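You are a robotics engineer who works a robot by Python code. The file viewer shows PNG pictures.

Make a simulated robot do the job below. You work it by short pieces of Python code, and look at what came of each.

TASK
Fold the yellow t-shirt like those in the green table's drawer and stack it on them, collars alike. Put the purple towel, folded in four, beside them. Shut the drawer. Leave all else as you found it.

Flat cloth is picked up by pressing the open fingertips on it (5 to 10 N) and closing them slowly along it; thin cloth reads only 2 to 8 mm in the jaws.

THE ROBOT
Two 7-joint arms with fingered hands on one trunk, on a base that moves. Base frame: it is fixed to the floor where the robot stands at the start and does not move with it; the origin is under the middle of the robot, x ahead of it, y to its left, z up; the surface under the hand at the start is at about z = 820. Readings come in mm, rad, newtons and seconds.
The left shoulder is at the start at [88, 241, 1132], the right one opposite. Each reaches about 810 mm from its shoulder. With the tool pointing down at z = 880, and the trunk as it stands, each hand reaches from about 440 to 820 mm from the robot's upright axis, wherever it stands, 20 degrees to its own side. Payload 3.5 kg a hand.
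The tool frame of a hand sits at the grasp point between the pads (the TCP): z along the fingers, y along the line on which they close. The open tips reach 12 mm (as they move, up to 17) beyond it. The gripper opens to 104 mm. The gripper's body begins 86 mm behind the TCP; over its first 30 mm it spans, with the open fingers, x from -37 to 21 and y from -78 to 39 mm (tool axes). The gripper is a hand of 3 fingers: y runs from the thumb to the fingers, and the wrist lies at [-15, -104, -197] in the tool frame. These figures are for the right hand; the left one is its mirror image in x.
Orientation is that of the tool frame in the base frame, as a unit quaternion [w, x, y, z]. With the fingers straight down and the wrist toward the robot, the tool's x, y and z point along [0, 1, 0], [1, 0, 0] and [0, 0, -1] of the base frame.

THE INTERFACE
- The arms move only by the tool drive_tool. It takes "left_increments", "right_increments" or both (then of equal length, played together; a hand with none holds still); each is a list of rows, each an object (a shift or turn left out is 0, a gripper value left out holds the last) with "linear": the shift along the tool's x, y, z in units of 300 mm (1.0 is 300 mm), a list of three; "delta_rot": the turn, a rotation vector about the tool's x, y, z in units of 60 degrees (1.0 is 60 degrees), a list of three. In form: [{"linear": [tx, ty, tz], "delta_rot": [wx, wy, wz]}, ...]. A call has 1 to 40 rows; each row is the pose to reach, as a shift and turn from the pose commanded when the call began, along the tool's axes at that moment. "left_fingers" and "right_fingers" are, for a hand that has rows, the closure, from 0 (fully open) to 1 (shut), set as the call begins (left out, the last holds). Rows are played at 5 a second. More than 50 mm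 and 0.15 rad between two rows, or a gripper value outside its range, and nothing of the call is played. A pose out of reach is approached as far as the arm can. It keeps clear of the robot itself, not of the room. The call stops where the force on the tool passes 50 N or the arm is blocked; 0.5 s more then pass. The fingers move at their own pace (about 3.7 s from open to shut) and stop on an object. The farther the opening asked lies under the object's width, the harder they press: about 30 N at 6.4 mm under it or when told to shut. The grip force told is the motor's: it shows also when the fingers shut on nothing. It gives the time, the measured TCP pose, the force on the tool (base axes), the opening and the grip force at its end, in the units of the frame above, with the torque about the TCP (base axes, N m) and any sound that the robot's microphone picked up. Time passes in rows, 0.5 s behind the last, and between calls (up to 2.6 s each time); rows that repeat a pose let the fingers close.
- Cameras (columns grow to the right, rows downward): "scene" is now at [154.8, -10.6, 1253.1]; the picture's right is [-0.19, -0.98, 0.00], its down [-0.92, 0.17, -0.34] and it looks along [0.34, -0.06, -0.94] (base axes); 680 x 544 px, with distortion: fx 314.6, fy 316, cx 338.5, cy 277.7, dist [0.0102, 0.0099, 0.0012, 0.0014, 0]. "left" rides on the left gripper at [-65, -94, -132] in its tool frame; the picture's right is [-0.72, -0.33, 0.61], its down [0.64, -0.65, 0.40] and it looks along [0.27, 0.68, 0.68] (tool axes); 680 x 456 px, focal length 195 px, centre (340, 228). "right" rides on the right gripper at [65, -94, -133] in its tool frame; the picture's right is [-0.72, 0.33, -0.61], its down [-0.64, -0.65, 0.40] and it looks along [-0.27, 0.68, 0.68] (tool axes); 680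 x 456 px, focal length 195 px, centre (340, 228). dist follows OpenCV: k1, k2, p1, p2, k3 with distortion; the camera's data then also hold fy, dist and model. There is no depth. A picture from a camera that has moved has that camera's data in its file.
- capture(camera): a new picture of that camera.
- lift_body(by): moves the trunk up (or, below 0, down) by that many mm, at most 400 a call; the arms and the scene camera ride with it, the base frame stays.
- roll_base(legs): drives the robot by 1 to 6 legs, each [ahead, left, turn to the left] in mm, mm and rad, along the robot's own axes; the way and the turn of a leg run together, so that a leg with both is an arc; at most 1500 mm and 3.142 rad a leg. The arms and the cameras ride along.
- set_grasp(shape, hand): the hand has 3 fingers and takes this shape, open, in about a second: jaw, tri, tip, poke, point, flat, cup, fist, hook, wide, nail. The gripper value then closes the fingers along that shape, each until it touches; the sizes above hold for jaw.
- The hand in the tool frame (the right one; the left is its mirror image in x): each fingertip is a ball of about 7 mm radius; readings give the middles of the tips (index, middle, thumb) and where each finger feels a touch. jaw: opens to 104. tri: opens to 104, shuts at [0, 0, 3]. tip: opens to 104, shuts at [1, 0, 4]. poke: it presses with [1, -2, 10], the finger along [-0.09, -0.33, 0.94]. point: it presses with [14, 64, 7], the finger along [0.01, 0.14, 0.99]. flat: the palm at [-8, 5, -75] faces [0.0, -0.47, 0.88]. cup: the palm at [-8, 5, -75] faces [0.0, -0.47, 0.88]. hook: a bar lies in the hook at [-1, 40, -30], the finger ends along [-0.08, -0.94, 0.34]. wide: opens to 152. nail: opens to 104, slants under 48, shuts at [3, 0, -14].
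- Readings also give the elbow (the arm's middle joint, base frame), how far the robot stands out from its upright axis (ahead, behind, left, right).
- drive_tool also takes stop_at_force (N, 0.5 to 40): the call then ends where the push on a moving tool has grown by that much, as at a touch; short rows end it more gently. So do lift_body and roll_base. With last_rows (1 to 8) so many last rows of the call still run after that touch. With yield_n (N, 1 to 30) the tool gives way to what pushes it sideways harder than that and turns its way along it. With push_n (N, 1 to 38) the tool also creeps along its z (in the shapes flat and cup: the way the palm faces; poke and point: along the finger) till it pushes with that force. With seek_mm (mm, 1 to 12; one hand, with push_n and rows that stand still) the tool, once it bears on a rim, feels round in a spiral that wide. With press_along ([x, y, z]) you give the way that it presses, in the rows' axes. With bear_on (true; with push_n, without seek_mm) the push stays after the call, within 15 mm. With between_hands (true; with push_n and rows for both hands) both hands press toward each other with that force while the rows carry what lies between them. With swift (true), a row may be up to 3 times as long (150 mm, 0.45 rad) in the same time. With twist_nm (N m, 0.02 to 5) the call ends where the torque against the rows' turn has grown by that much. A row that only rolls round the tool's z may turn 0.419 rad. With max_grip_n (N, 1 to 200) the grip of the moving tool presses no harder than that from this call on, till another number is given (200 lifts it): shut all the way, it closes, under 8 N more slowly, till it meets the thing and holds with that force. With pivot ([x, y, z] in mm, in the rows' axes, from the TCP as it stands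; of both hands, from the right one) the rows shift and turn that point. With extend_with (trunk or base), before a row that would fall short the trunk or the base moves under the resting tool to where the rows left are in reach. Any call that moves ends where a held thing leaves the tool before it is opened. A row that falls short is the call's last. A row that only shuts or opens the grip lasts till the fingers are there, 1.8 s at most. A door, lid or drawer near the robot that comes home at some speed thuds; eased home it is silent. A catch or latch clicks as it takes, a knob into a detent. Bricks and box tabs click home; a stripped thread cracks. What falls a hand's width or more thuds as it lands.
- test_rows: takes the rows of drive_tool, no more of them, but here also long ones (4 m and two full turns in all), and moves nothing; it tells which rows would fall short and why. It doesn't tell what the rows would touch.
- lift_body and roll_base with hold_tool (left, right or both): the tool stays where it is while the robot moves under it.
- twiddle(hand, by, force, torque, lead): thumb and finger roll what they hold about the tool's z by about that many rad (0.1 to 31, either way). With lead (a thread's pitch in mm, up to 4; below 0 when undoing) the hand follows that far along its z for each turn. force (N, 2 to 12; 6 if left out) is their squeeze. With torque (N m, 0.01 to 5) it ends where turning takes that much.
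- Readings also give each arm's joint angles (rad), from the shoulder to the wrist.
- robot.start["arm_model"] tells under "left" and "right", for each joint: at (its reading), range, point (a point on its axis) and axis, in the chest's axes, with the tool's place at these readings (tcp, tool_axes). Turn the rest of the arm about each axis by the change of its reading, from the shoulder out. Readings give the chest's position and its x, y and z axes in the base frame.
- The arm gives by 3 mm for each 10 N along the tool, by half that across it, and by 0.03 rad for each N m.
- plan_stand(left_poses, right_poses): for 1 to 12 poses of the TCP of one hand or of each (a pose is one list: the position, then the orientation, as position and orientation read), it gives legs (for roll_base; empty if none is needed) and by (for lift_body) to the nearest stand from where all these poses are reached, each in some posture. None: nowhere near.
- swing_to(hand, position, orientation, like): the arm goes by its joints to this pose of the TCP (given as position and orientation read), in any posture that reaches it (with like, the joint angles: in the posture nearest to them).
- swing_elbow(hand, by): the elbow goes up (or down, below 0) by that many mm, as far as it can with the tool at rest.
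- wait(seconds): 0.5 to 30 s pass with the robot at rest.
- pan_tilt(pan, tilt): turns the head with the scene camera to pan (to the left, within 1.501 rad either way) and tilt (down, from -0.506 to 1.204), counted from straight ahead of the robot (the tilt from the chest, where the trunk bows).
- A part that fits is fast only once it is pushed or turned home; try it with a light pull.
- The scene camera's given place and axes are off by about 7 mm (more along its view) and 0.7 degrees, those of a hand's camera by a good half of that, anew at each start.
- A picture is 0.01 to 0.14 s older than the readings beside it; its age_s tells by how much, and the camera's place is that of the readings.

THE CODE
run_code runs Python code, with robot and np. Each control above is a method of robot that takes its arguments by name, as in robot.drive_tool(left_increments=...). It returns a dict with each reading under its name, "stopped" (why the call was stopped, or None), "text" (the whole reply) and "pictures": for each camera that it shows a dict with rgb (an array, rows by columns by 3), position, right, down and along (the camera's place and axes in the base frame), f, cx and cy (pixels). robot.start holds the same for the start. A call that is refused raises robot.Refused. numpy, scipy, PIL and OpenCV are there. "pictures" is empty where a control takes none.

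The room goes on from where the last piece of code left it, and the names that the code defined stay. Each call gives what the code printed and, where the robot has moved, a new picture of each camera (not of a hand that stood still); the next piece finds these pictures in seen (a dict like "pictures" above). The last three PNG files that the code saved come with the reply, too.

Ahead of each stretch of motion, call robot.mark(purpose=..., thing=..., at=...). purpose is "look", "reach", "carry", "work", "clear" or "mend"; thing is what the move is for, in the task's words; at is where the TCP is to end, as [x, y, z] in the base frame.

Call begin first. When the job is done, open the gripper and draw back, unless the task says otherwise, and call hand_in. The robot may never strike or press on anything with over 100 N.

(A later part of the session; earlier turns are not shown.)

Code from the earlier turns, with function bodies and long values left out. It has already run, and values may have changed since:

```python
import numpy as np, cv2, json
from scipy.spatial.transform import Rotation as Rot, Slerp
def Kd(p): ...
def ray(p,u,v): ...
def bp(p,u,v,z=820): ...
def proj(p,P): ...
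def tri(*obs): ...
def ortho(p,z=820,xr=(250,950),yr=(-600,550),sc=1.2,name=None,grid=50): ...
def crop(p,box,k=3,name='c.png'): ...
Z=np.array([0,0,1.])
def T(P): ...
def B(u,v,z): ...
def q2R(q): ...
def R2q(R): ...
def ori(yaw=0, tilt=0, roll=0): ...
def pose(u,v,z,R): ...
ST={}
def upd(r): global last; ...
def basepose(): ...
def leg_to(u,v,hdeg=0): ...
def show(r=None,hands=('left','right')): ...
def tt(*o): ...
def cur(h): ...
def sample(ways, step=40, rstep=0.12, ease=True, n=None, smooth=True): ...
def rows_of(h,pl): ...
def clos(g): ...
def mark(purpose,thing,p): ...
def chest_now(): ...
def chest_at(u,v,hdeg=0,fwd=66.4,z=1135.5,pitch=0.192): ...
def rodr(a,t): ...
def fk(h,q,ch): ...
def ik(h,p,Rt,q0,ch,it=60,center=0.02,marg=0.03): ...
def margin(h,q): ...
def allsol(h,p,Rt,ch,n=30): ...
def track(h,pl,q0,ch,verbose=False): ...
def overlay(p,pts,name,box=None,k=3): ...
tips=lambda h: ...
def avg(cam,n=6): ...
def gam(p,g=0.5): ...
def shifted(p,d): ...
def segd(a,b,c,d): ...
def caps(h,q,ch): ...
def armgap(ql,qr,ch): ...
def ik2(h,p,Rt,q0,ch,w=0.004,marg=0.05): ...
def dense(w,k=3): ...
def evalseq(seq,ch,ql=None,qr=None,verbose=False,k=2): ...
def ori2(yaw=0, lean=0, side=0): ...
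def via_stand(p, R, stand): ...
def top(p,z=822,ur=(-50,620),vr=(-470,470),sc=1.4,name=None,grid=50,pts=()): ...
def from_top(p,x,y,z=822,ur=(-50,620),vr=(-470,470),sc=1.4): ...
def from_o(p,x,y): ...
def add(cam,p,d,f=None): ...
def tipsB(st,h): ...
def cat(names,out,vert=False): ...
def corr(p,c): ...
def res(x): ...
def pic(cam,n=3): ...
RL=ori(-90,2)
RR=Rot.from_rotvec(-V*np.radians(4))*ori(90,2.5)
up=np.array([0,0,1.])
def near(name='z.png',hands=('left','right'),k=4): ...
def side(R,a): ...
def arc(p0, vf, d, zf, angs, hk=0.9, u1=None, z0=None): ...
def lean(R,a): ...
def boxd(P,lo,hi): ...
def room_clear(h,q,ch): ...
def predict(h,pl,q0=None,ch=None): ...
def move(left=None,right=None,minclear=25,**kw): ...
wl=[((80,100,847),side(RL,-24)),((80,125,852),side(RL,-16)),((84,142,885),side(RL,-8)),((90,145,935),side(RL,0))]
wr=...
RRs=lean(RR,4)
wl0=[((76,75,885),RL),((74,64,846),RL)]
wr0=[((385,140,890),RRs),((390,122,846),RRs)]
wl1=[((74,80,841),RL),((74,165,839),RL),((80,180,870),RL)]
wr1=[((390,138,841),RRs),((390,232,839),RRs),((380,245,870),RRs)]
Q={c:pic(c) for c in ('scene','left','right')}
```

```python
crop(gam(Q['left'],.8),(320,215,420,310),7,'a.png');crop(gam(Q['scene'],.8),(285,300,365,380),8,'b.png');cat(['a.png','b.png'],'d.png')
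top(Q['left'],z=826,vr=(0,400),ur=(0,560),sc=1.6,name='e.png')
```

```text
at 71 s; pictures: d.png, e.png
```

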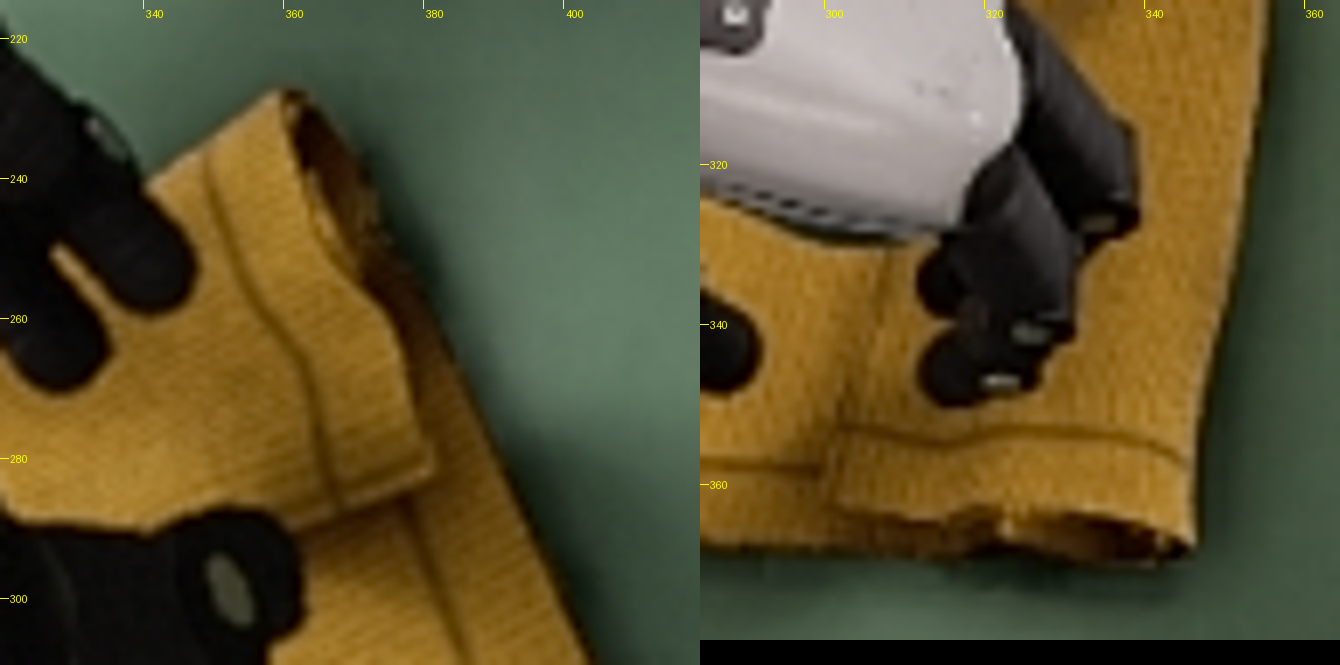

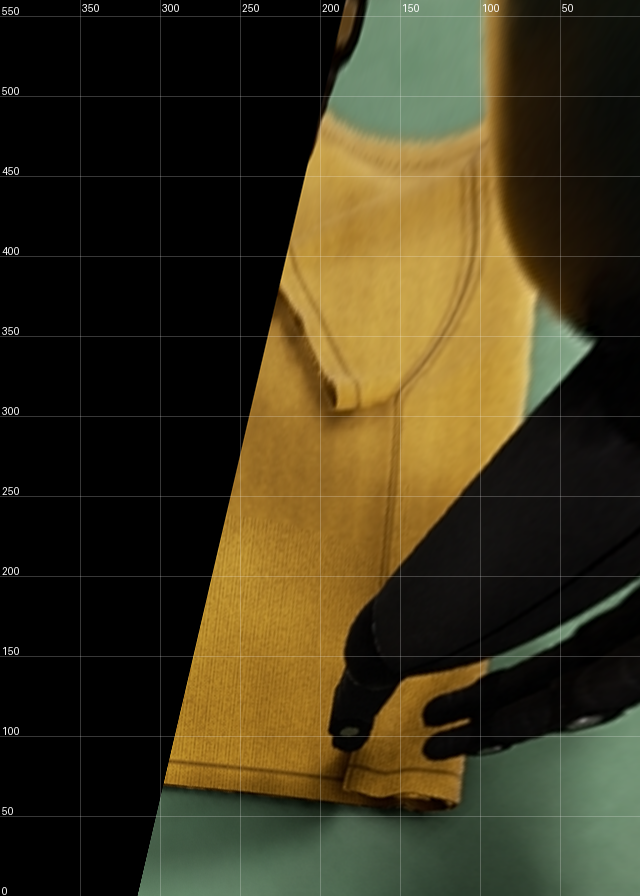

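```python
A=-5.5
RLf=lean(ori(-90+A,2.5),6);RRn=ori(90+A,2)
gl=np.array([391,375,833.5]);gr=np.array([92,320.5,833.5])
for st2 in [(-275,116,-8),(-275,116,-14),(-275,140,-10),(-275,140,-16),(-275,90,-10)]:
    ch=chest_at(*st2);b=basepose()
    def ride(h,st):
        p,R=cur(h);d=np.radians(st[2]-b[2]);c,s_=np.cos(d),np.sin(d);x,y=p[0]-b[0],p[1]-b[1]
        return np.array([st[0]+c*x-s_*y,st[1]+s_*x+c*y,p[2]]),Rot.from_rotvec(Z*d)*R
    WL=[ride('left',st2),((190,250,930),ori(-80)),((360,365,900),RLf),(gl,RLf),((381,250,932),RLf),((371,138,846),RLf),((365,75,845),RLf)]
    WR=[ride('right',st2),((280,0,920),ori(70)),((120,220,900),RRn),(gr,RRn),((88,273,862),RRn),((86,246,843),RRn),((81,190,843),RRn)]
    print(st2,evalseq(list(zip(WL,WR)),ch,ql=ST['left_joint angles'],qr=ST['right_joint angles']))
    for h,W in (('left',WL),('right',WR)):
        best,err,q,els=predict(h,dense(W,2),ch=ch);print('   ',h,best,round(err),els[6],els[-1])
```

```text
(-275, 116, -8) L 0 0.35 R 0 0.15 gap 101
    left (np.float64(75.00155256959818), 'cam/white') 1 [ 121.6  444.8 1068.2] [ 135.   336.9 1048.8]
    right (np.float64(105.45107412626783), 'wrist/green') 0 [  53.   -68.9 1025.7] [  47.7 -198.6 1012.5]
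(-275, 116, -14) L 0 0.30 R 6 0.05 gap 114
    left (np.float64(75.66558698474364), 'cam/white') 0 [ 118.3  480.5 1058.5] [ 153.   362.  1038.5]
    right (np.float64(105.3842751987113), 'wrist/green') 1 [  25.1  -63.9 1028.1] [  25.  -194.9 1017.2]
(-275, 140, -10) L 0 0.37 R 0 0.19 gap 116
    left (np.float64(75.63684910460657), 'cam/white') 0 [ 118.3  485.6 1058.8] [ 142.3  347.7 1047.8]
    right (np.float64(105.46118195344593), 'wrist/green') 0 [  47.3  -67.7 1023. ] [  33.  -196.1 1011.4]
(-275, 140, -16) L 0 0.29 R 0 0.06 gap 124
    left (np.float64(75.70120975667429), 'cam/white') 0 [ 118.8  508.4 1054.4] [ 161.   371.5 1037.6]
    right (np.float64(105.4081745066062), 'wrist/green') 1 [  20.5  -62.3 1026.1] [  11.  -191.4 1016.4]
(-275, 90, -10) L 0 0.32 R 8 0.05 gap 92
    left (np.float64(74.80592548789839), 'cam/white') 1 [ 124.6  427.4 1069.8] [ 139.2  343.5 1042.1]
    right (np.float64(105.38816290043201), 'wrist/green') 1 [  37.3  -66.8 1030.7] [  46.1 -198.8 1017.3]
at 71 s; pictures: none, as the robot has not moved
```

```python
mark("reach","yellow t-shirt, left side",gl)
upd(robot.roll_base(legs=[leg_to(-277,132,-7)]));show()
upd(robot.pan_tilt(pan=0.25,tilt=0.95))
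Q={c:pic(c) for c in ('scene',)}
move(left=[((190,250,925),ori(-80)),((375,368,885),RLf)],right=[((280,20,915),ori(72)),((98,305,885),RRn)],lf=clos(32),rf=clos(28))
Q={c:pic(c) for c in ('scene','left','right')}
for c,n in zip(Q,'abc'): top(Q[c],z=823,vr=(30,450),ur=(20,540),sc=1.15,name=n+'.png')
cat(['a.png','b.png','c.png'],'d.png')
```

```text
t 72.3 stopped None base [-270.7  128.6   -6.9] chest [167.4, 161.5, 1136.2] trunk [-230.0, 524.0]
  left T [ 74.8  67.5 869.8] F [-0.3  0.3  0.2] gap 27.9 grip 0.2 elbow [ 135.9  422.2 1173. ] q [1.95, 0.41, -2.01, 2.04, 1.85, -0.52, -0.42]
  right T [378.7  21.5 869.3] F [0.  0.8 0.3] gap 28.5 grip 0.0 elbow [  69.1 -184.2 1048. ] q [1.43, 0.2, -1.08, 0.89, 1.47, -1.09, -0.87]
t 77.7 stopped None base [-270.7  128.6   -6.9] chest [167.5, 161.2, 1135.7] trunk [-230.0, 524.0]
  left T [374.8 367.6 885.6] F [-0.4  0.2  0.4] gap 32.9 grip 0.1 elbow [ 105.3  511.2 1124. ] q [1.76, 0.73, -1.8, 0.85, 2.43, -1.27, -1.66]
  right T [ 97.3 305.3 885.1] F [-0.4  0.4  0.6] gap 28.5 grip 0.0 elbow [  73.3  -82.6 1042. ] q [1.44, -0.13, -1.45, 1.6, 1.19, -1.06, 0.1]
  extra {"left joints allow a turn about the tool's z of": [0.349, -0.873], "right joints allow a turn about the tool's z of": [1.222, -0.873]}
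at 78 s; pictures: scene, right, left, d.png
```

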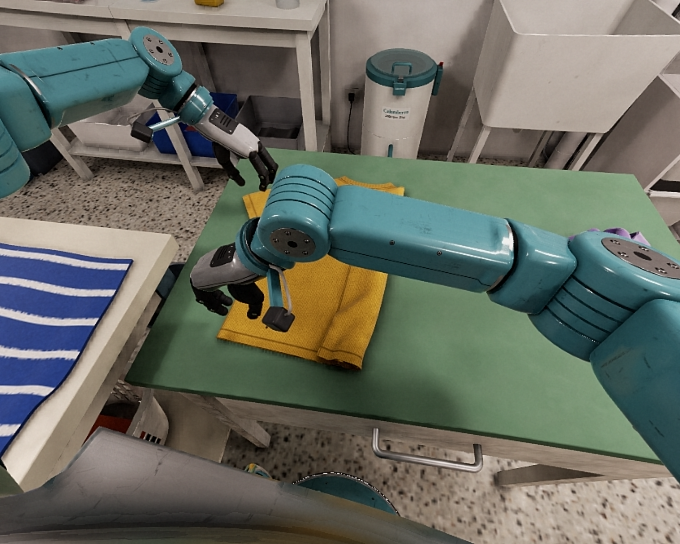

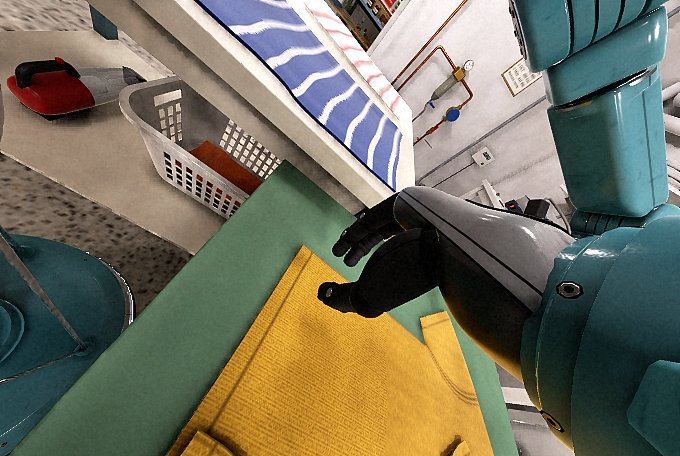

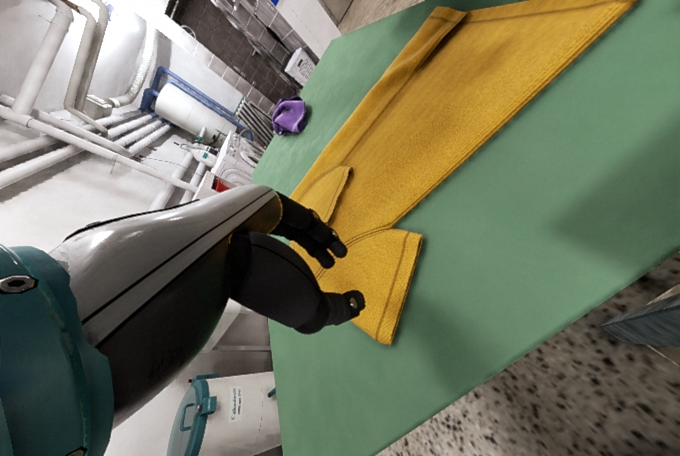

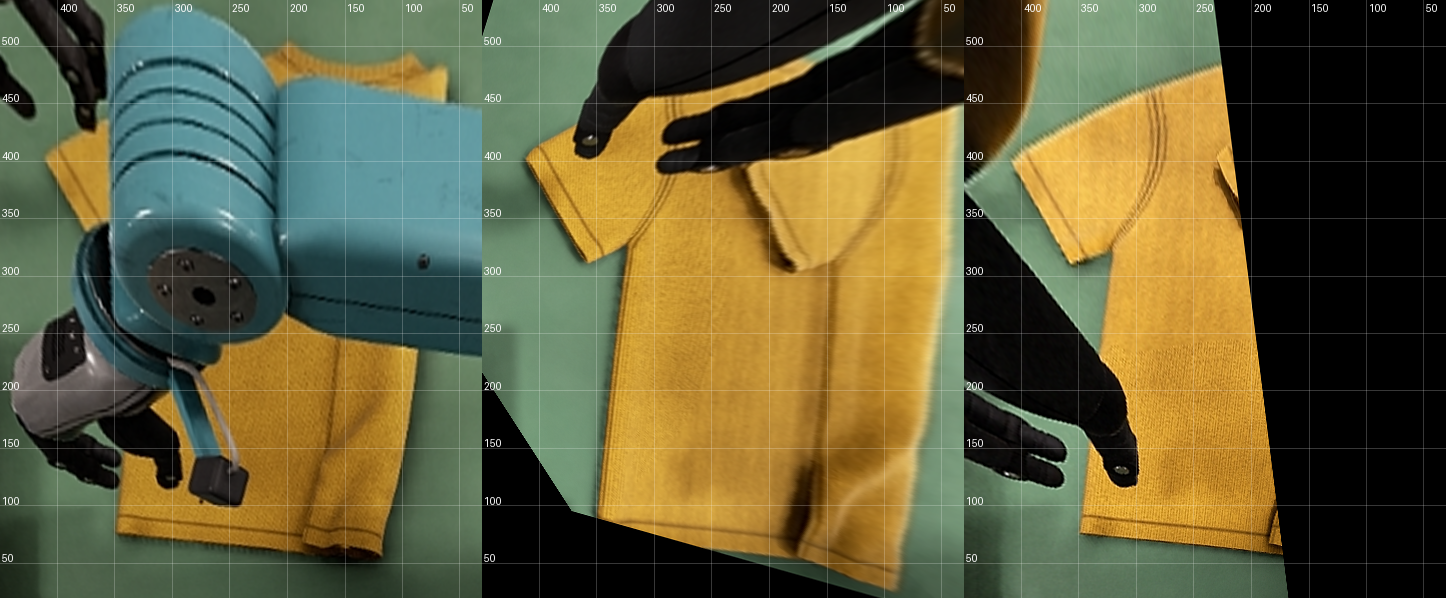

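```python
gl=np.array([390,377,833.5]);gr=np.array([94,321.5,833.5]);nA=np.array([np.sin(np.radians(5.5)),np.cos(np.radians(5.5)),0])
def pinch(left=None,right=None,dl=(0,0,0),dr=(0,0,0),f=6,grip=25,n=4,hold=4):
    hs={h:d for h,d,on in (('left',dl,left),('right',dr,right)) if on}
    move(**{h:[(None,None)] for h in hs},n=1,hold=5,push_n=f)
    kw={h[0]+'f':1 for h in hs}
    return move(**{h:[(cur(h)[0]+np.array(d),None)] for h,d in hs.items()},n=n,ease=False,hold=hold,push_n=f,max_grip_n=grip,**kw)
move(left=[(gl+5*up,RLf)],right=[(gr+5*up,RRn)],step=22)
mark("work","yellow t-shirt, left side",gl-11*nA)
pinch(True,True,-11*nA,-9*nA);near()
```

```text
t 79.2 stopped None base [-270.7  128.6   -6.9] chest [167.1, 161.3, 1136.6] trunk [-230.0, 524.0]
  left T [389.6 377.6 838.1] F [0.3 0.4 0.5] gap 32.9 grip 0.1 elbow [ 121.4  470.3 1091. ] q [1.63, 0.58, -1.77, 0.51, 2.45, -1.35, -1.83]
  right T [ 94.6 321.1 838.8] F [-0.3  0.2  0.6] gap 28.5 grip 0.0 elbow [  67.2  -70.  1030.9] q [1.41, -0.17, -1.57, 1.5, 1.16, -0.92, 0.09]
  extra {"left joints allow a turn about the tool's z of": [0.0, -0.873], "right joints allow a turn about the tool's z of": [1.222, -0.873]}
t 81.0 stopped None base [-270.7  128.6   -6.9] chest [166.2, 161.5, 1136.7] trunk [-230.0, 524.0]
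  left T [390.7 376.7 833.5] F [-0.3  1.9  6.3] gap 33.5 grip 0.0 elbow [ 124.   463.8 1087. ] q [1.61, 0.56, -1.76, 0.46, 2.45, -1.36, -1.85]
  right T [ 94.3 321.6 834. ] F [-0.7 -0.9  6.8] gap 28.8 grip 0.1 elbow [  65.6  -68.5 1029. ] q [1.4, -0.18, -1.58, 1.49, 1.16, -0.92, 0.08]
  extra {'left_mean force': [0.38, 1.23, 3.73], 'right_mean force': [-0.65, -0.45, 4.25], "left joints allow a turn about the tool's z of": [0.0, -0.873], "right joints allow a turn about the tool's z of": [1.222, -0.698]}
t 83.2 stopped None base [-270.7  128.6   -6.9] chest [166.2, 161.3, 1136.7] trunk [-230.0, 524.0]
  left T [389.9 365.4 834.2] F [0.  0.4 6.7] gap 0.0 grip 24.8 elbow [ 122.5  467.5 1089. ] q [1.62, 0.57, -1.76, 0.54, 2.44, -1.32, -1.81]
  right T [ 93.1 312.8 834.1] F [0.  0.  5.5] gap 0.0 grip 25.2 elbow [  67.4  -78.5 1028. ] q [1.4, -0.14, -1.58, 1.53, 1.15, -0.92, 0.1]
  extra {'left_mean force': [-0.28, 0.53, 6.29], 'right_mean force': [-0.24, -0.22, 6.13], "left joints allow a turn about the tool's z of": [0.0, -0.873], "right joints allow a turn about the tool's z of": [1.222, -0.873]}
at 84 s; pictures: scene, right, left, z.png
```

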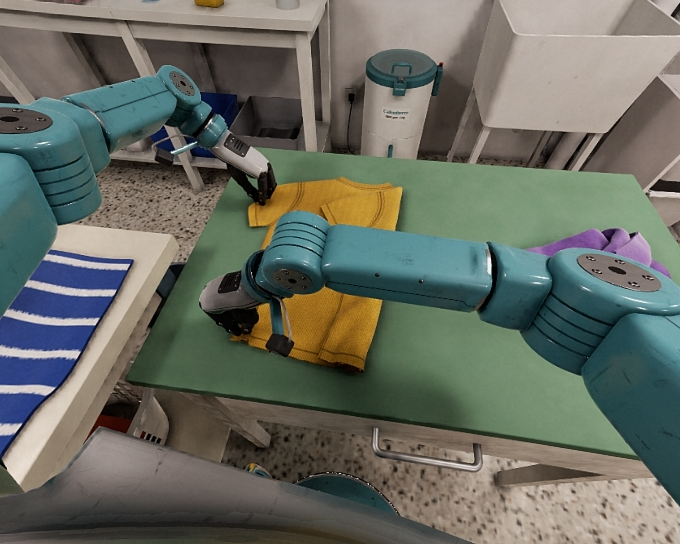

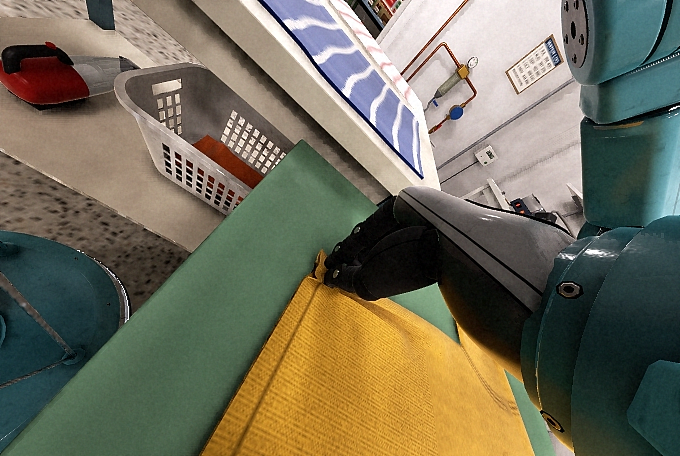

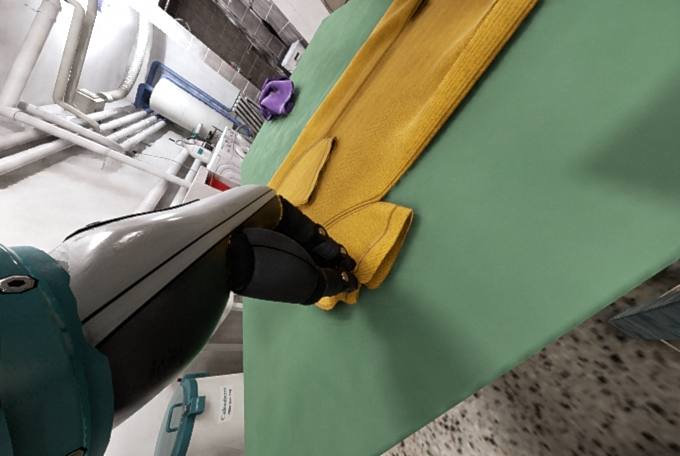

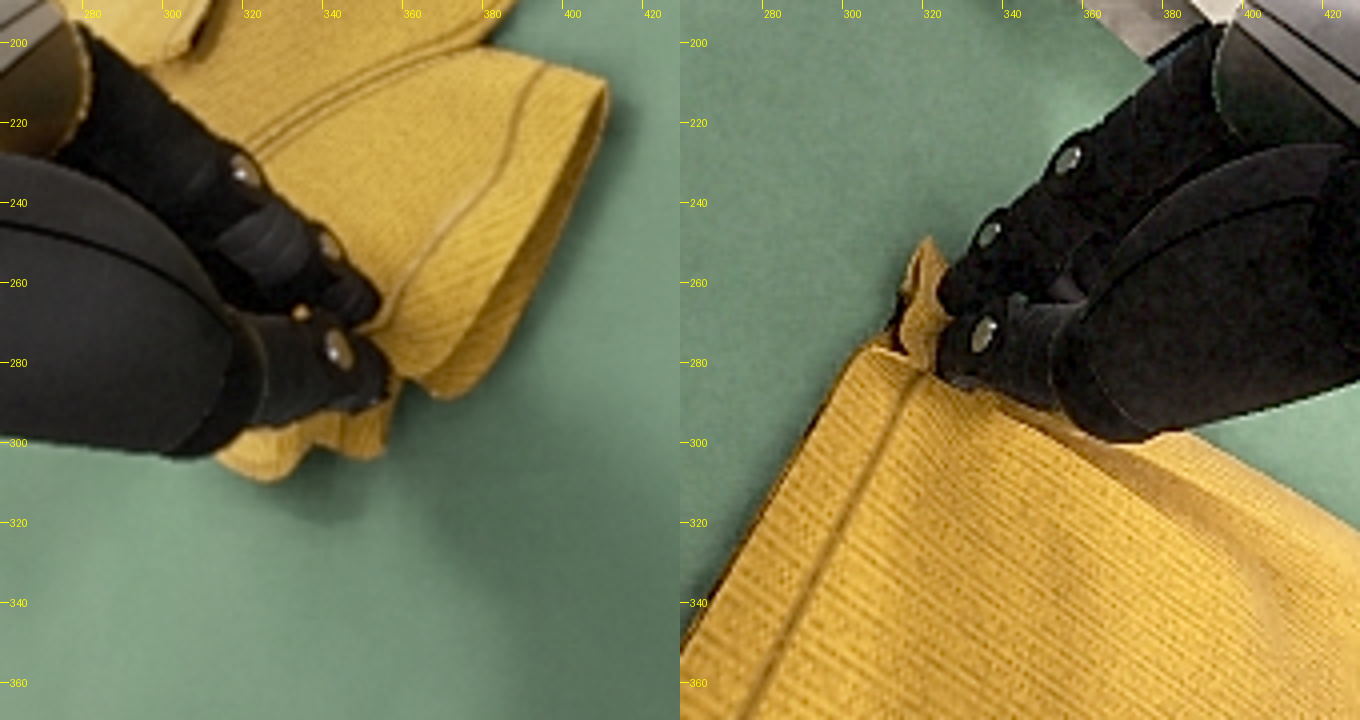

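```python
def tr_(p0,vz): return [np.array([p0[0]+(v-p0[1])*0.096,v,z]) for v,z in vz]
pl_,_=cur('left');pr_,_=cur('right')
wl=[(p,RLf) for p in tr_(pl_,[(349,880),(305,916),(247,927),(180,902),(144,850)])]
wr=[(p,RRn) for p in tr_(pr_,[(306,848),(292,858),(273,861),(259,856),(249,845)])]
mark("work","yellow t-shirt, left side",wl[-1][0])
move(left=wl,right=wr,step=20);near()
Q={c:pic(c) for c in ('scene','left','right')}
for c,n in zip(Q,'abc'): top(Q[c],z=826,vr=(0,420),ur=(20,540),sc=1.15,name=n+'.png')
cat(['a.png','b.png','c.png'],'d.png')
```

```text
t 88.6 stopped None base [-270.7  128.6   -6.9] chest [167.2, 161.4, 1136.2] trunk [-230.0, 524.0]
  left T [369.2 145.5 846.8] F [-0.6  0.6  1.1] gap 0.0 grip 25.3 elbow [ 141.4  397.5 1103. ] q [1.68, 0.33, -1.79, 0.87, 2.31, -0.97, -1.32]
  right T [ 87.7 249.1 843. ] F [0.2 1.3 2.2] gap 0.0 grip 25.1 elbow [  68.8 -142.4 1028. ] q [1.41, 0.07, -1.56, 1.79, 1.13, -0.96, 0.15]
  extra {"left joints allow a turn about the tool's z of": [0.175, -0.698], "right joints allow a turn about the tool's z of": [1.745, -1.396]}
at 89 s; pictures: scene, right, left, z.png, d.png
```

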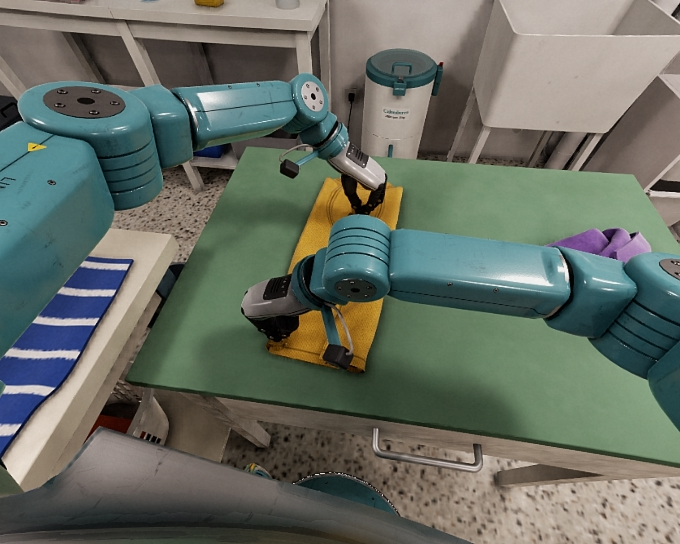

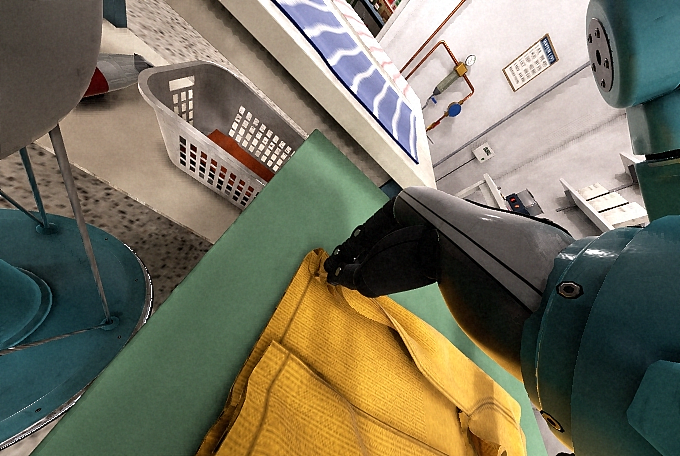

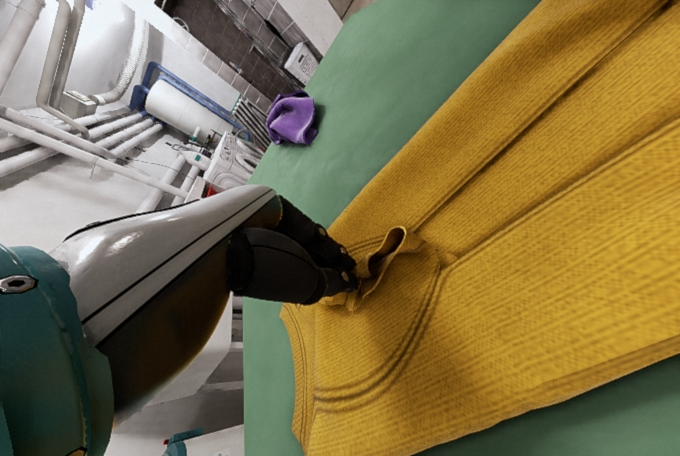

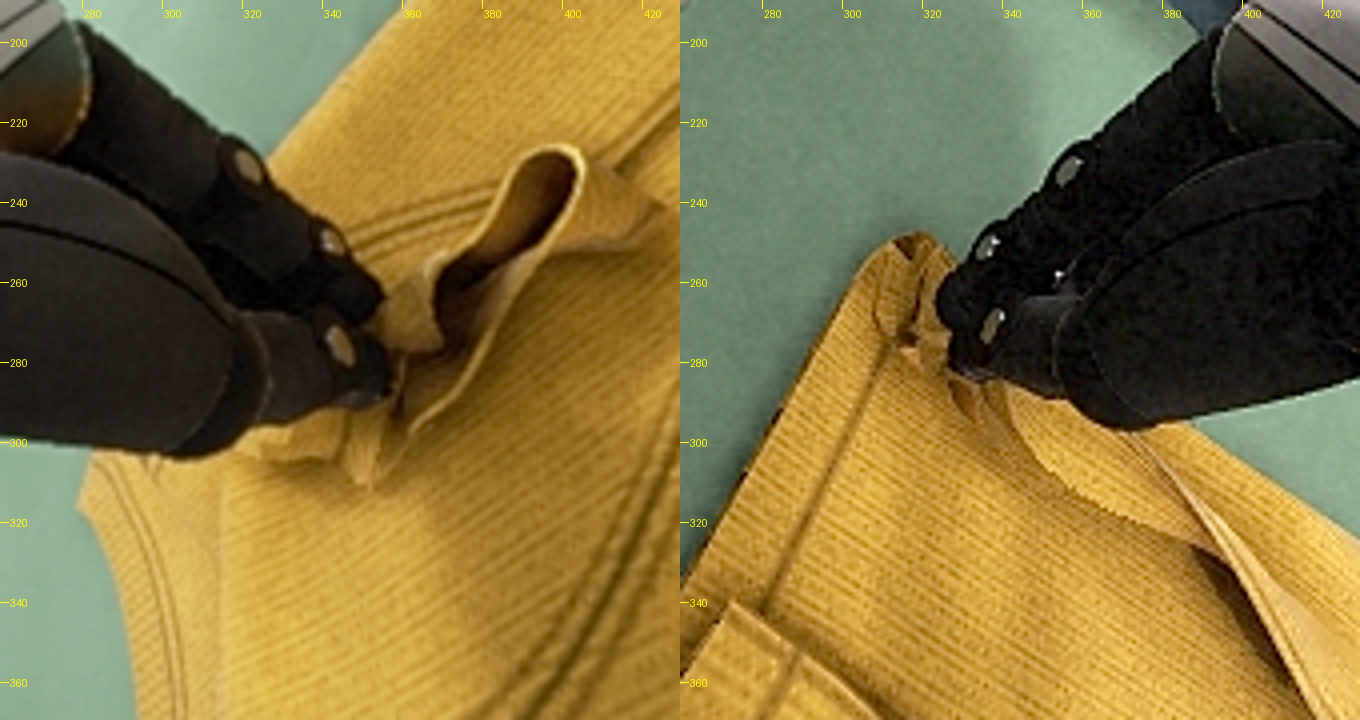

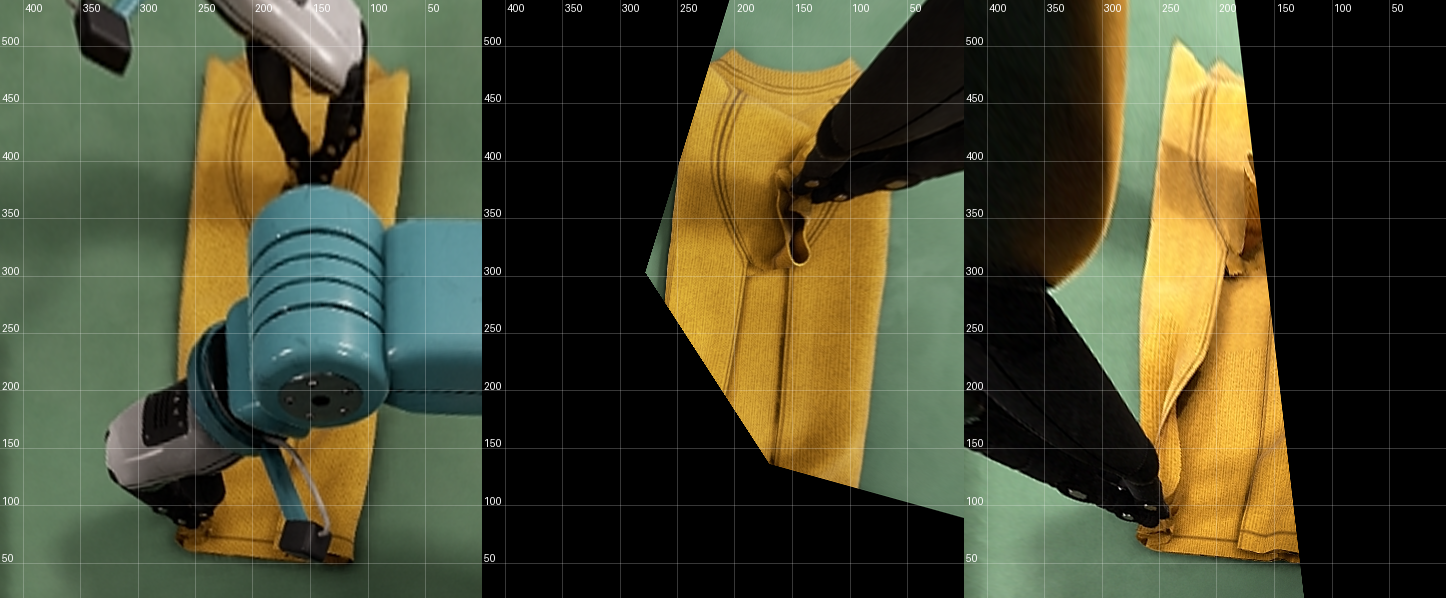

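```python
RLs=side(RLf,-15);RRs=side(RRn,-15)
wl=[((369,134,850),side(RLf,-8)),((368,118,849),RLs),((366,72,848),RLs),((362,58,875),RLs),((350,70,915),RLf)]
wr=[((87,238,849),side(RRn,-8)),((85,222,848),RRs),((82,190,846.5),RRs),((82,182,875),RRs),((95,150,915),RRn)]
mark("clear","yellow t-shirt, left side",wl[-1][0])
move(left=wl,right=wr,lf=clos(21),rf=clos(21),step=13,rstep=0.08)
Q={c:pic(c) for c in ('scene','left','right')}
for c,n in zip(Q,'abc'): top(Q[c],z=826,vr=(0,350),ur=(20,540),sc=1.35,name=n+'.png')
cat(['a.png','b.png','c.png'],'d.png')
```

```text
t 92.1 stopped None base [-270.7  128.6   -6.9] chest [167.4, 161.3, 1135.8] trunk [-230.0, 524.0]
  left T [350.1  70.2 915.1] F [ 0.  -0.1  0.1] gap 23.9 grip 0.1 elbow [ 145.1  363.5 1142. ] q [1.82, 0.22, -1.79, 0.94, 2.27, -0.96, -1.09]
  right T [ 94.5 150.3 914.6] F [-0.3  0.5 -0.1] gap 22.3 grip 0.1 elbow [  57.3 -236.1 1068. ] q [1.52, 0.38, -1.41, 2.05, 1.37, -1.05, 0.05]
  extra {"left joints allow a turn about the tool's z of": [0.349, -0.698], "right joints allow a turn about the tool's z of": [2.618, -3.142]}
at 92 s; pictures: scene, right, left, d.png
```

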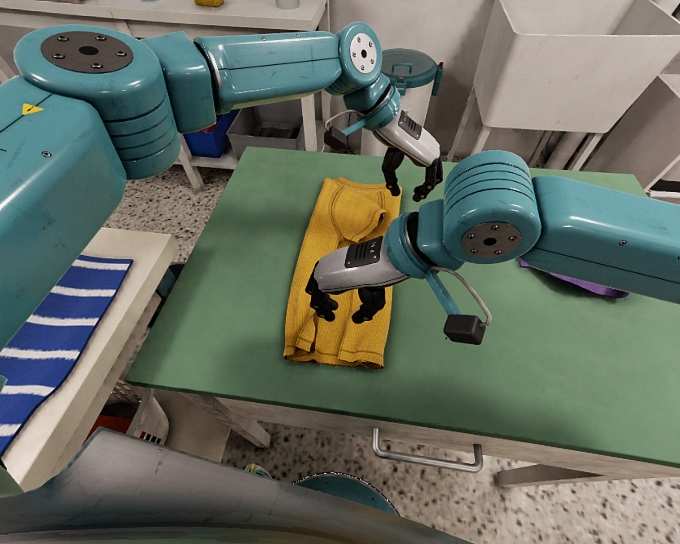

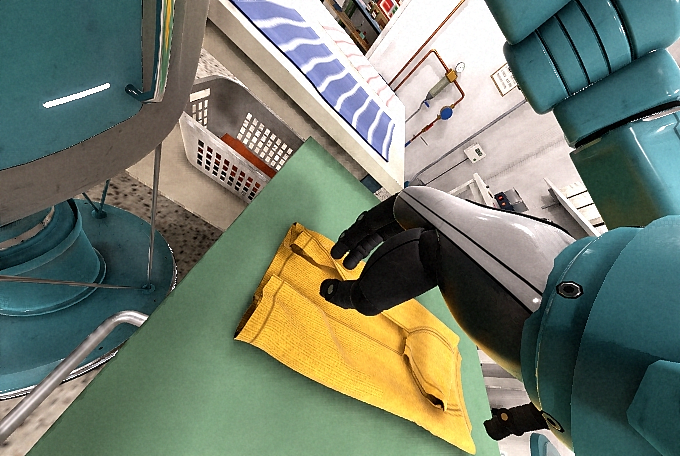

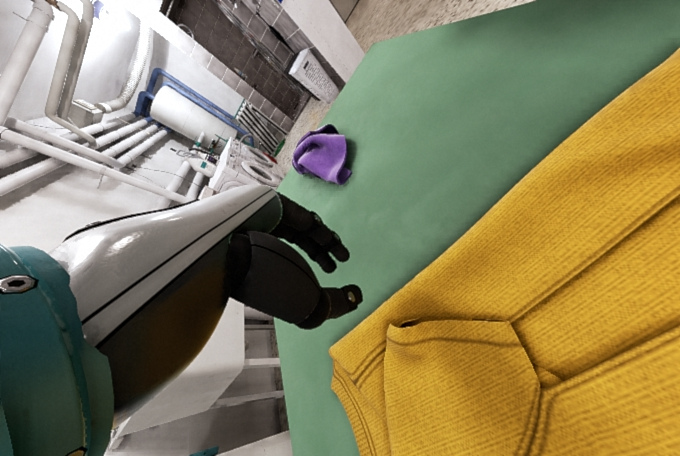

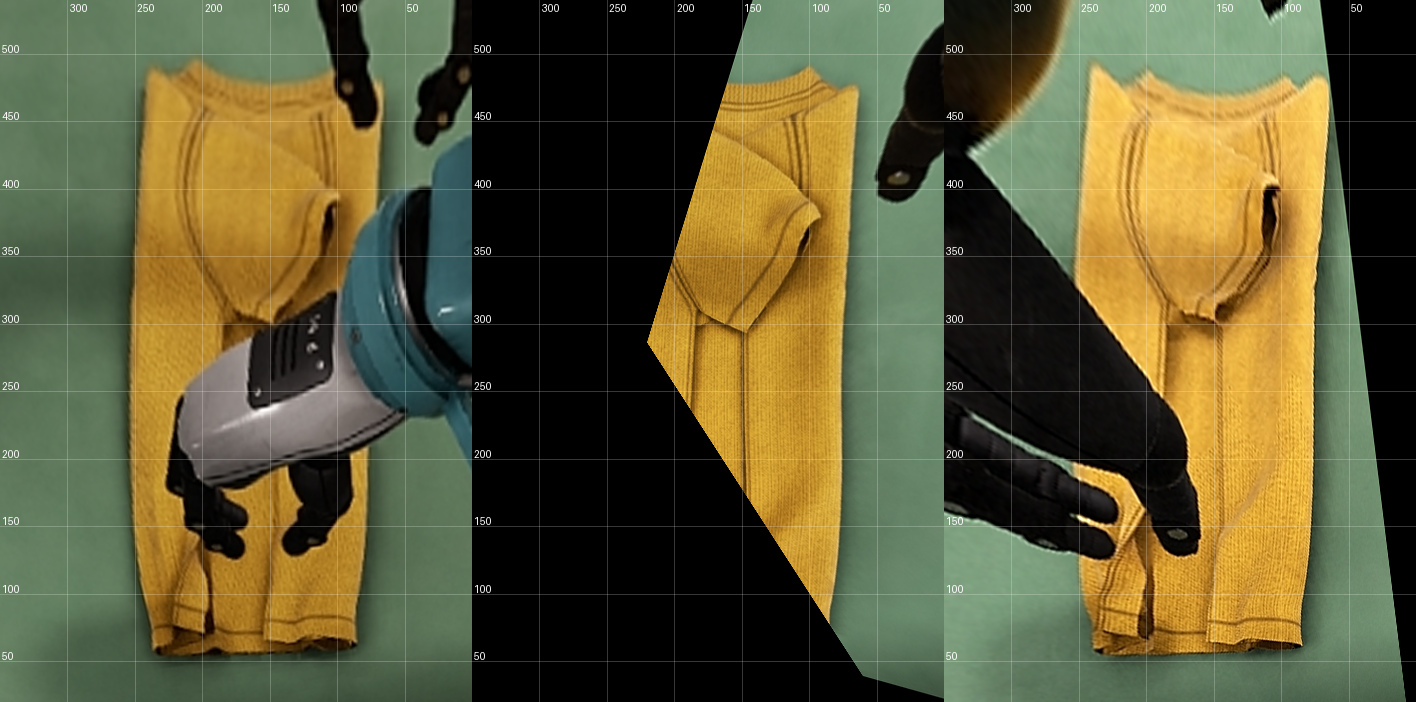

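```python
crop(gam(Q['right'],.9),(225,205,385,355),5,'a.png');crop(gam(Q['scene'],.8),(275,280,395,380),6,'b.png');cat(['a.png','b.png'],'c.png')
tt((Q['scene'],297,345),(Q['right'],291,246))
```

```text
[ 81.9 221.2 800.8] [7.5, 7.5]
at 92 s; pictures: c.png
```

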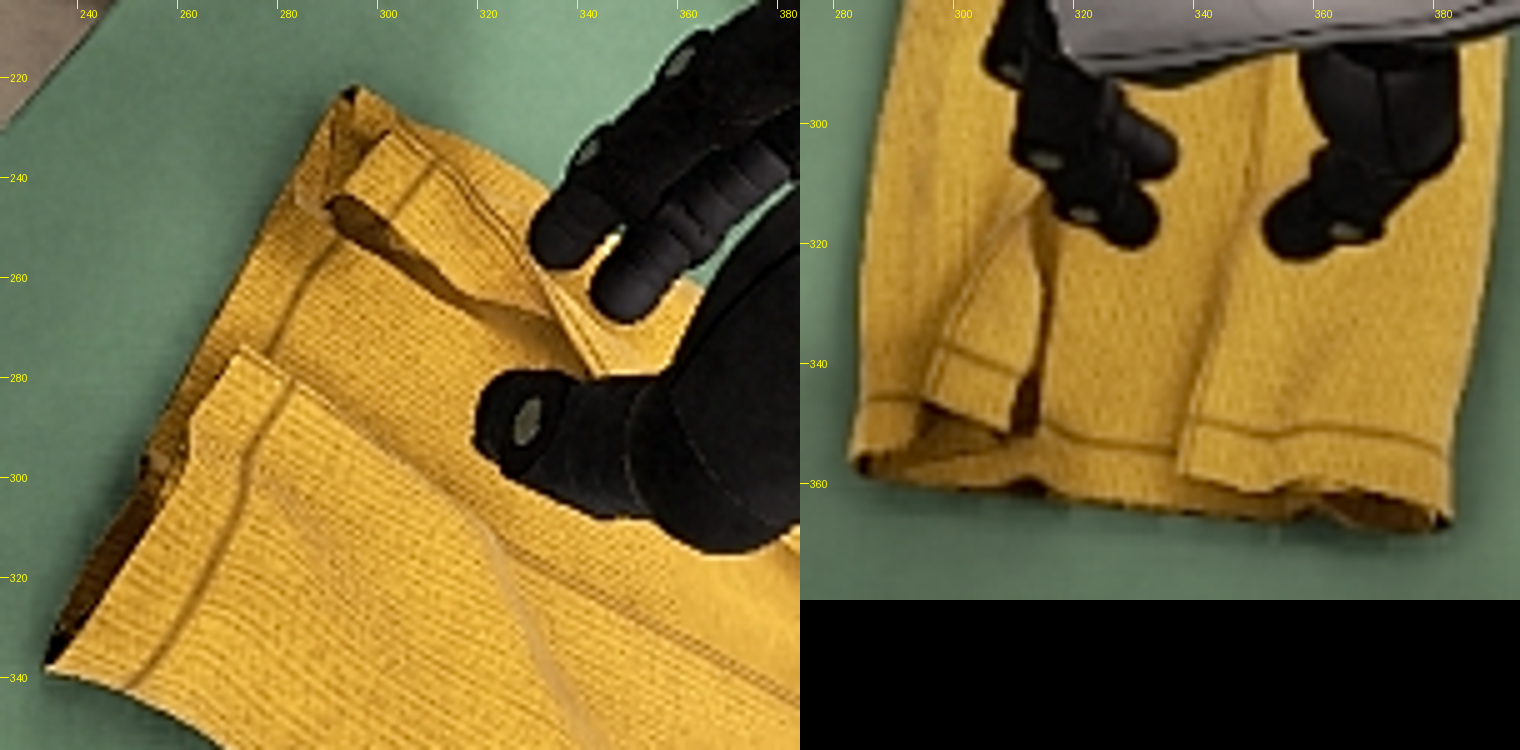

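```python
def ride(h,st):
    b=basepose();p,R=cur(h);d=np.radians(st[2]-b[2]);c,s_=np.cos(d),np.sin(d);x,y=p[0]-b[0],p[1]-b[1]
    return np.array([st[0]+c*x-s_*y,st[1]+s_*x+c*y,p[2]]),Rot.from_rotvec(Z*d)*R
def evalboth(st,WL,WR,k=2,ch=None):
    ch=ch or chest_at(*st);out=evalseq(list(zip(WL,WR)),ch,ql=ST['left_joint angles'],qr=ST['right_joint angles'],k=k)
    for h,W in (('left',WL),('right',WR)):
        best,err,q,els=predict(h,dense(W,k),ch=ch);out+=' | %s %.0f %s'%(h[0],*best)
    print(st,out)
for yaw in (25,35):
  Rl,Rr=side(ori(-yaw,2),-6),side(ori(yaw,2),6)
  for st in [(-330,160,0),(-360,160,0),(-330,110,0),(-360,110,0),(-350,110,6)]:
    WL=[ride('left',st),((170,240,920),ori(-55)),((80,216,835),Rl),((270,222,1000),Rl),((425,225,850),lean(Rl,8)),((480,225,850),lean(Rl,12))]
    WR=[ride('right',st),((90,90,900),ori(55)),((80,108,835),Rr),((270,100,1000),Rr),((425,95,850),lean(Rr,8)),((480,95,850),lean(Rr,12))]
    print(yaw,end=' ');evalboth(st,WL,WR)
```

```text
25 (-330, 160, 0) L 24 0.15 R 24 0.16 gap 48 | l 43 upper/white | r 103 wrist/green
25 (-360, 160, 0) L 49 0.17 R 49 0.17 gap 48 | l 46 upper/white | r 104 wrist/green
25 (-330, 110, 0) L 19 0.10 R 33 0.17 gap 48 | l 54 upper/white | r 104 wrist/green
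25 (-360, 110, 0) L 43 0.17 R 57 0.17 gap 48 | l 57 upper/white | r 104 wrist/green
25 (-350, 110, 6) L 57 0.17 R 27 0.17 gap 48 | l 46 upper/white | r 104 wrist/green
35 (-330, 160, 0) L 31 0.17 R 31 0.17 gap 48 | l 44 upper/white | r 103 wrist/green
35 (-360, 160, 0) L 55 0.17 R 55 0.17 gap 48 | l 49 upper/white | r 103 wrist/green
35 (-330, 110, 0) L 27 0.13 R 38 0.17 gap 48 | l 61 upper/white | r 103 wrist/green
35 (-360, 110, 0) L 51 0.17 R 63 0.17 gap 48 | l 63 upper/white | r 103 wrist/green
35 (-350, 110, 6) L 64 0.17 R 33 0.17 gap 48 | l 52 upper/white | r 103 wrist/green
at 92 s; pictures: none, as the robot has not moved
```

```python
for yaw in (30,45):
  Rl,Rr=side(ori(-yaw,2),-4),side(ori(yaw,2),4)
  for st in [(-271,129,-7),(-280,150,0),(-300,150,0)]:
    WL=[ride('left',st),((170,240,920),ori(-55)),((80,216,835),Rl),((270,222,1000),Rl),((425,225,850),lean(Rl,6)),((475,225,850),lean(Rl,15))]
    WR=[ride('right',st),((90,90,900),ori(55)),((80,108,835),Rr),((270,100,1000),Rr),((425,95,850),lean(Rr,6)),((475,95,850),lean(Rr,15))]
    print(yaw,end=' ');evalboth(st,WL,WR)
Rl,Rr=ori(-35,2),ori(35,2)
move(left=[((170,240,920),ori(-55)),((80,216,835),Rl)],right=[((90,90,900),ori(55)),((80,108,835),Rr)],test=True);
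move(left=[((170,240,920),ori(-55)),((80,216,835),Rl),((270,222,1000),Rl),((425,225,850),lean(Rl,6)),((475,225,850),lean(Rl,15))],right=[((90,90,900),ori(55)),((80,108,835),Rr),((270,100,1000),Rr),((425,95,850),lean(Rr,6)),((475,95,850),lean(Rr,15))],test=True);
```

```text
30 (-271, 129, -7) L 48 0.05 R 2 0.15 gap 44 | l 48 upper/white | r 100 cam/green
30 (-280, 150, 0) L 12 0.05 R 4 0.05 gap 42 | l 40 upper/white | r 100 cam/green
30 (-300, 150, 0) L 0 0.06 R 0 0.09 gap 48 | l 44 upper/white | r 100 cam/green
45 (-271, 129, -7) L 35 0.05 R 13 0.17 gap 48 | l 65 fore/white | r 98 cam/green
45 (-280, 150, 0) L 3 0.05 R 0 0.06 gap 47 | l 47 upper/white | r 98 cam/green
45 (-300, 150, 0) L 6 0.10 R 8 0.13 gap 48 | l 51 upper/white | r 98 cam/green
  predict left clear 50 upper/white err 33 q [1.13, 0.91, -1.45, 2.5, 0.48, -1.32, 1.1] elbow [  36.9  559.6 1011.6]
  predict right clear 107 wrist/green err 0 q [1.39, 0.42, -1.67, 2.34, 0.51, -1.39, 1.24] elbow [  38.4 -245.  1024.1]
TEST 12 rows: left hand would fall short: row 10, 11, 12 (row 10: joint 4 at its end (1 is at the shoulder); short by 27.0 mm and 0.07 rad; the last pose is in reach with the trunk moved by 50.0 mm; with extend_with the robot looks for a place from which the rows are in reach)
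left fingertips at the last pose, as now bent (base frame): [[471.0, 124.0, 832.0], [485.0, 134.0, 832.0], [456.0, 159.0, 831.0]]
right fingertips at the last pose, as now bent (base frame): [[444.0, 52.0, 832.0], [448.0, 35.0, 832.0], [409.0, 37.0, 832.0]]
  predict left clear 49 upper/white err 33 q [1.4, 0.53, -1.3, 1.14, 0.96, -0.64, 0.19] elbow [ 114.9  458.  1041.4]
  predict right clear 100 cam/green err 4 q [1.52, -0.2, -1.41, 0.32, 1.42, -0.5, -0.34] elbow [  77.   -63.4 1067.3]
TEST 26 rows: left hand would fall short: row 9, 10, 11, 12, 13, 14 (row 9: joint 4 at its end (1 is at the shoulder); short by 17.0 mm and 0.035 rad; another posture of the arm reaches the last pose; with extend_with the robot looks for a place from which the rows are in reach)
right hand would fall short: row 26 (row 26: the arm is stretched; short by 9.0 mm and 0.017 rad; the last pose is in reach with the trunk moved by -100.0 mm; with extend_with the robot looks for a place from which the rows are in reach)
left fingertips at the last pose, as now bent (base frame): [[842.0, -12.0, 849.0], [856.0, -3.0, 851.0], [828.0, 21.0, 842.0]]
right fingertips at the last pose, as now bent (base frame): [[807.0
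at 92 s; pictures: scene
```

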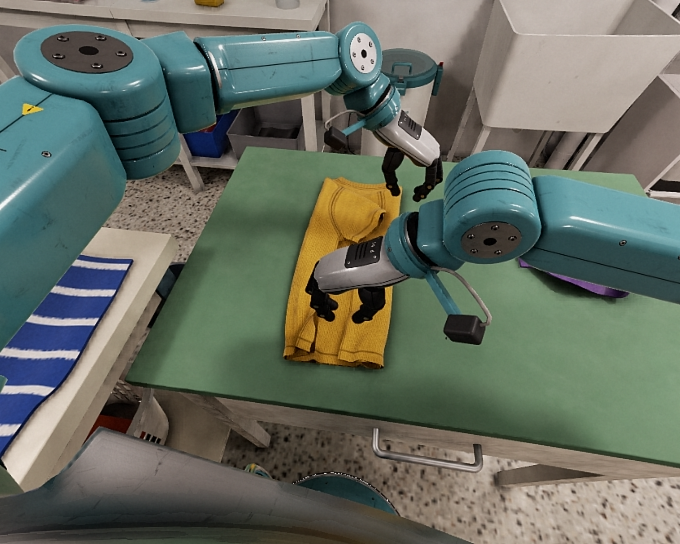

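```python
Rl,Rr=side(ori(-28,2),0),side(ori(28,2),0)
mark("reach","yellow t-shirt, hem",(80,216,835))
L=leg_to(-350,150,0);print(L,[ride(h,(-350,150,0))[0] for h in ('left','right')])
upd(robot.roll_base(legs=[L]));show()
upd(robot.pan_tilt(pan=0,tilt=0.9))
wl=[((200,235,925),ori(-60)),((88,222,890),Rl)];wr=[((40,120,915),ori(60)),((84,102,890),Rr)]
move(left=wl,right=wr,test=True);
```

```text
[-80.4998153222404, 16.607865451058803, 0.11962687544721634] [array([273.3, 166.1, 915.1]), array([ 10. , 215.1, 914.6])]
t 93.6 stopped None base [-352.7  155.6    0.1] chest [105.6, 216.7, 1135.8] trunk [-230.0, 524.0]
  left T [274.6 165.9 914.7] F [-0.4  1.2  1. ] gap 23.9 grip 0.0 elbow [  36.   433.5 1142. ] q [1.82, 0.22, -1.79, 0.94, 2.27, -0.96, -1.09]
  right T [ 11.7 214.7 914.5] F [-0.5 -0.2  0. ] gap 22.3 grip 0.1 elbow [  19.4 -172.5 1068. ] q [1.52, 0.38, -1.41, 2.05, 1.37, -1.05, 0.05]
  predict left clear 110 upper/white err 0 q [1.53, 0.7, -1.52, 2.31, 0.75, -1.33, 1.18] elbow [ -21.7  566.6 1076.5]
  predict right clear 162 wrist/green err 0 q [1.59, 0.64, -1.59, 2.3, 0.75, -1.33, 1.26] elbow [  -8.  -243.4 1087.6]
TEST 11 rows: every row is in reach
left fingertips at the last pose, as now bent (base frame): [[483.0, 127.0, 886.0], [496.0, 138.0, 887.0], [464.0, 159.0, 886.0]]
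right fingertips at the last pose, as now bent (base frame): [[446.0, 43.0, 887.0], [448.0, 26.0, 887.0], [410.0, 32.0, 887.0]]
at 95 s; pictures: scene, right, left
```

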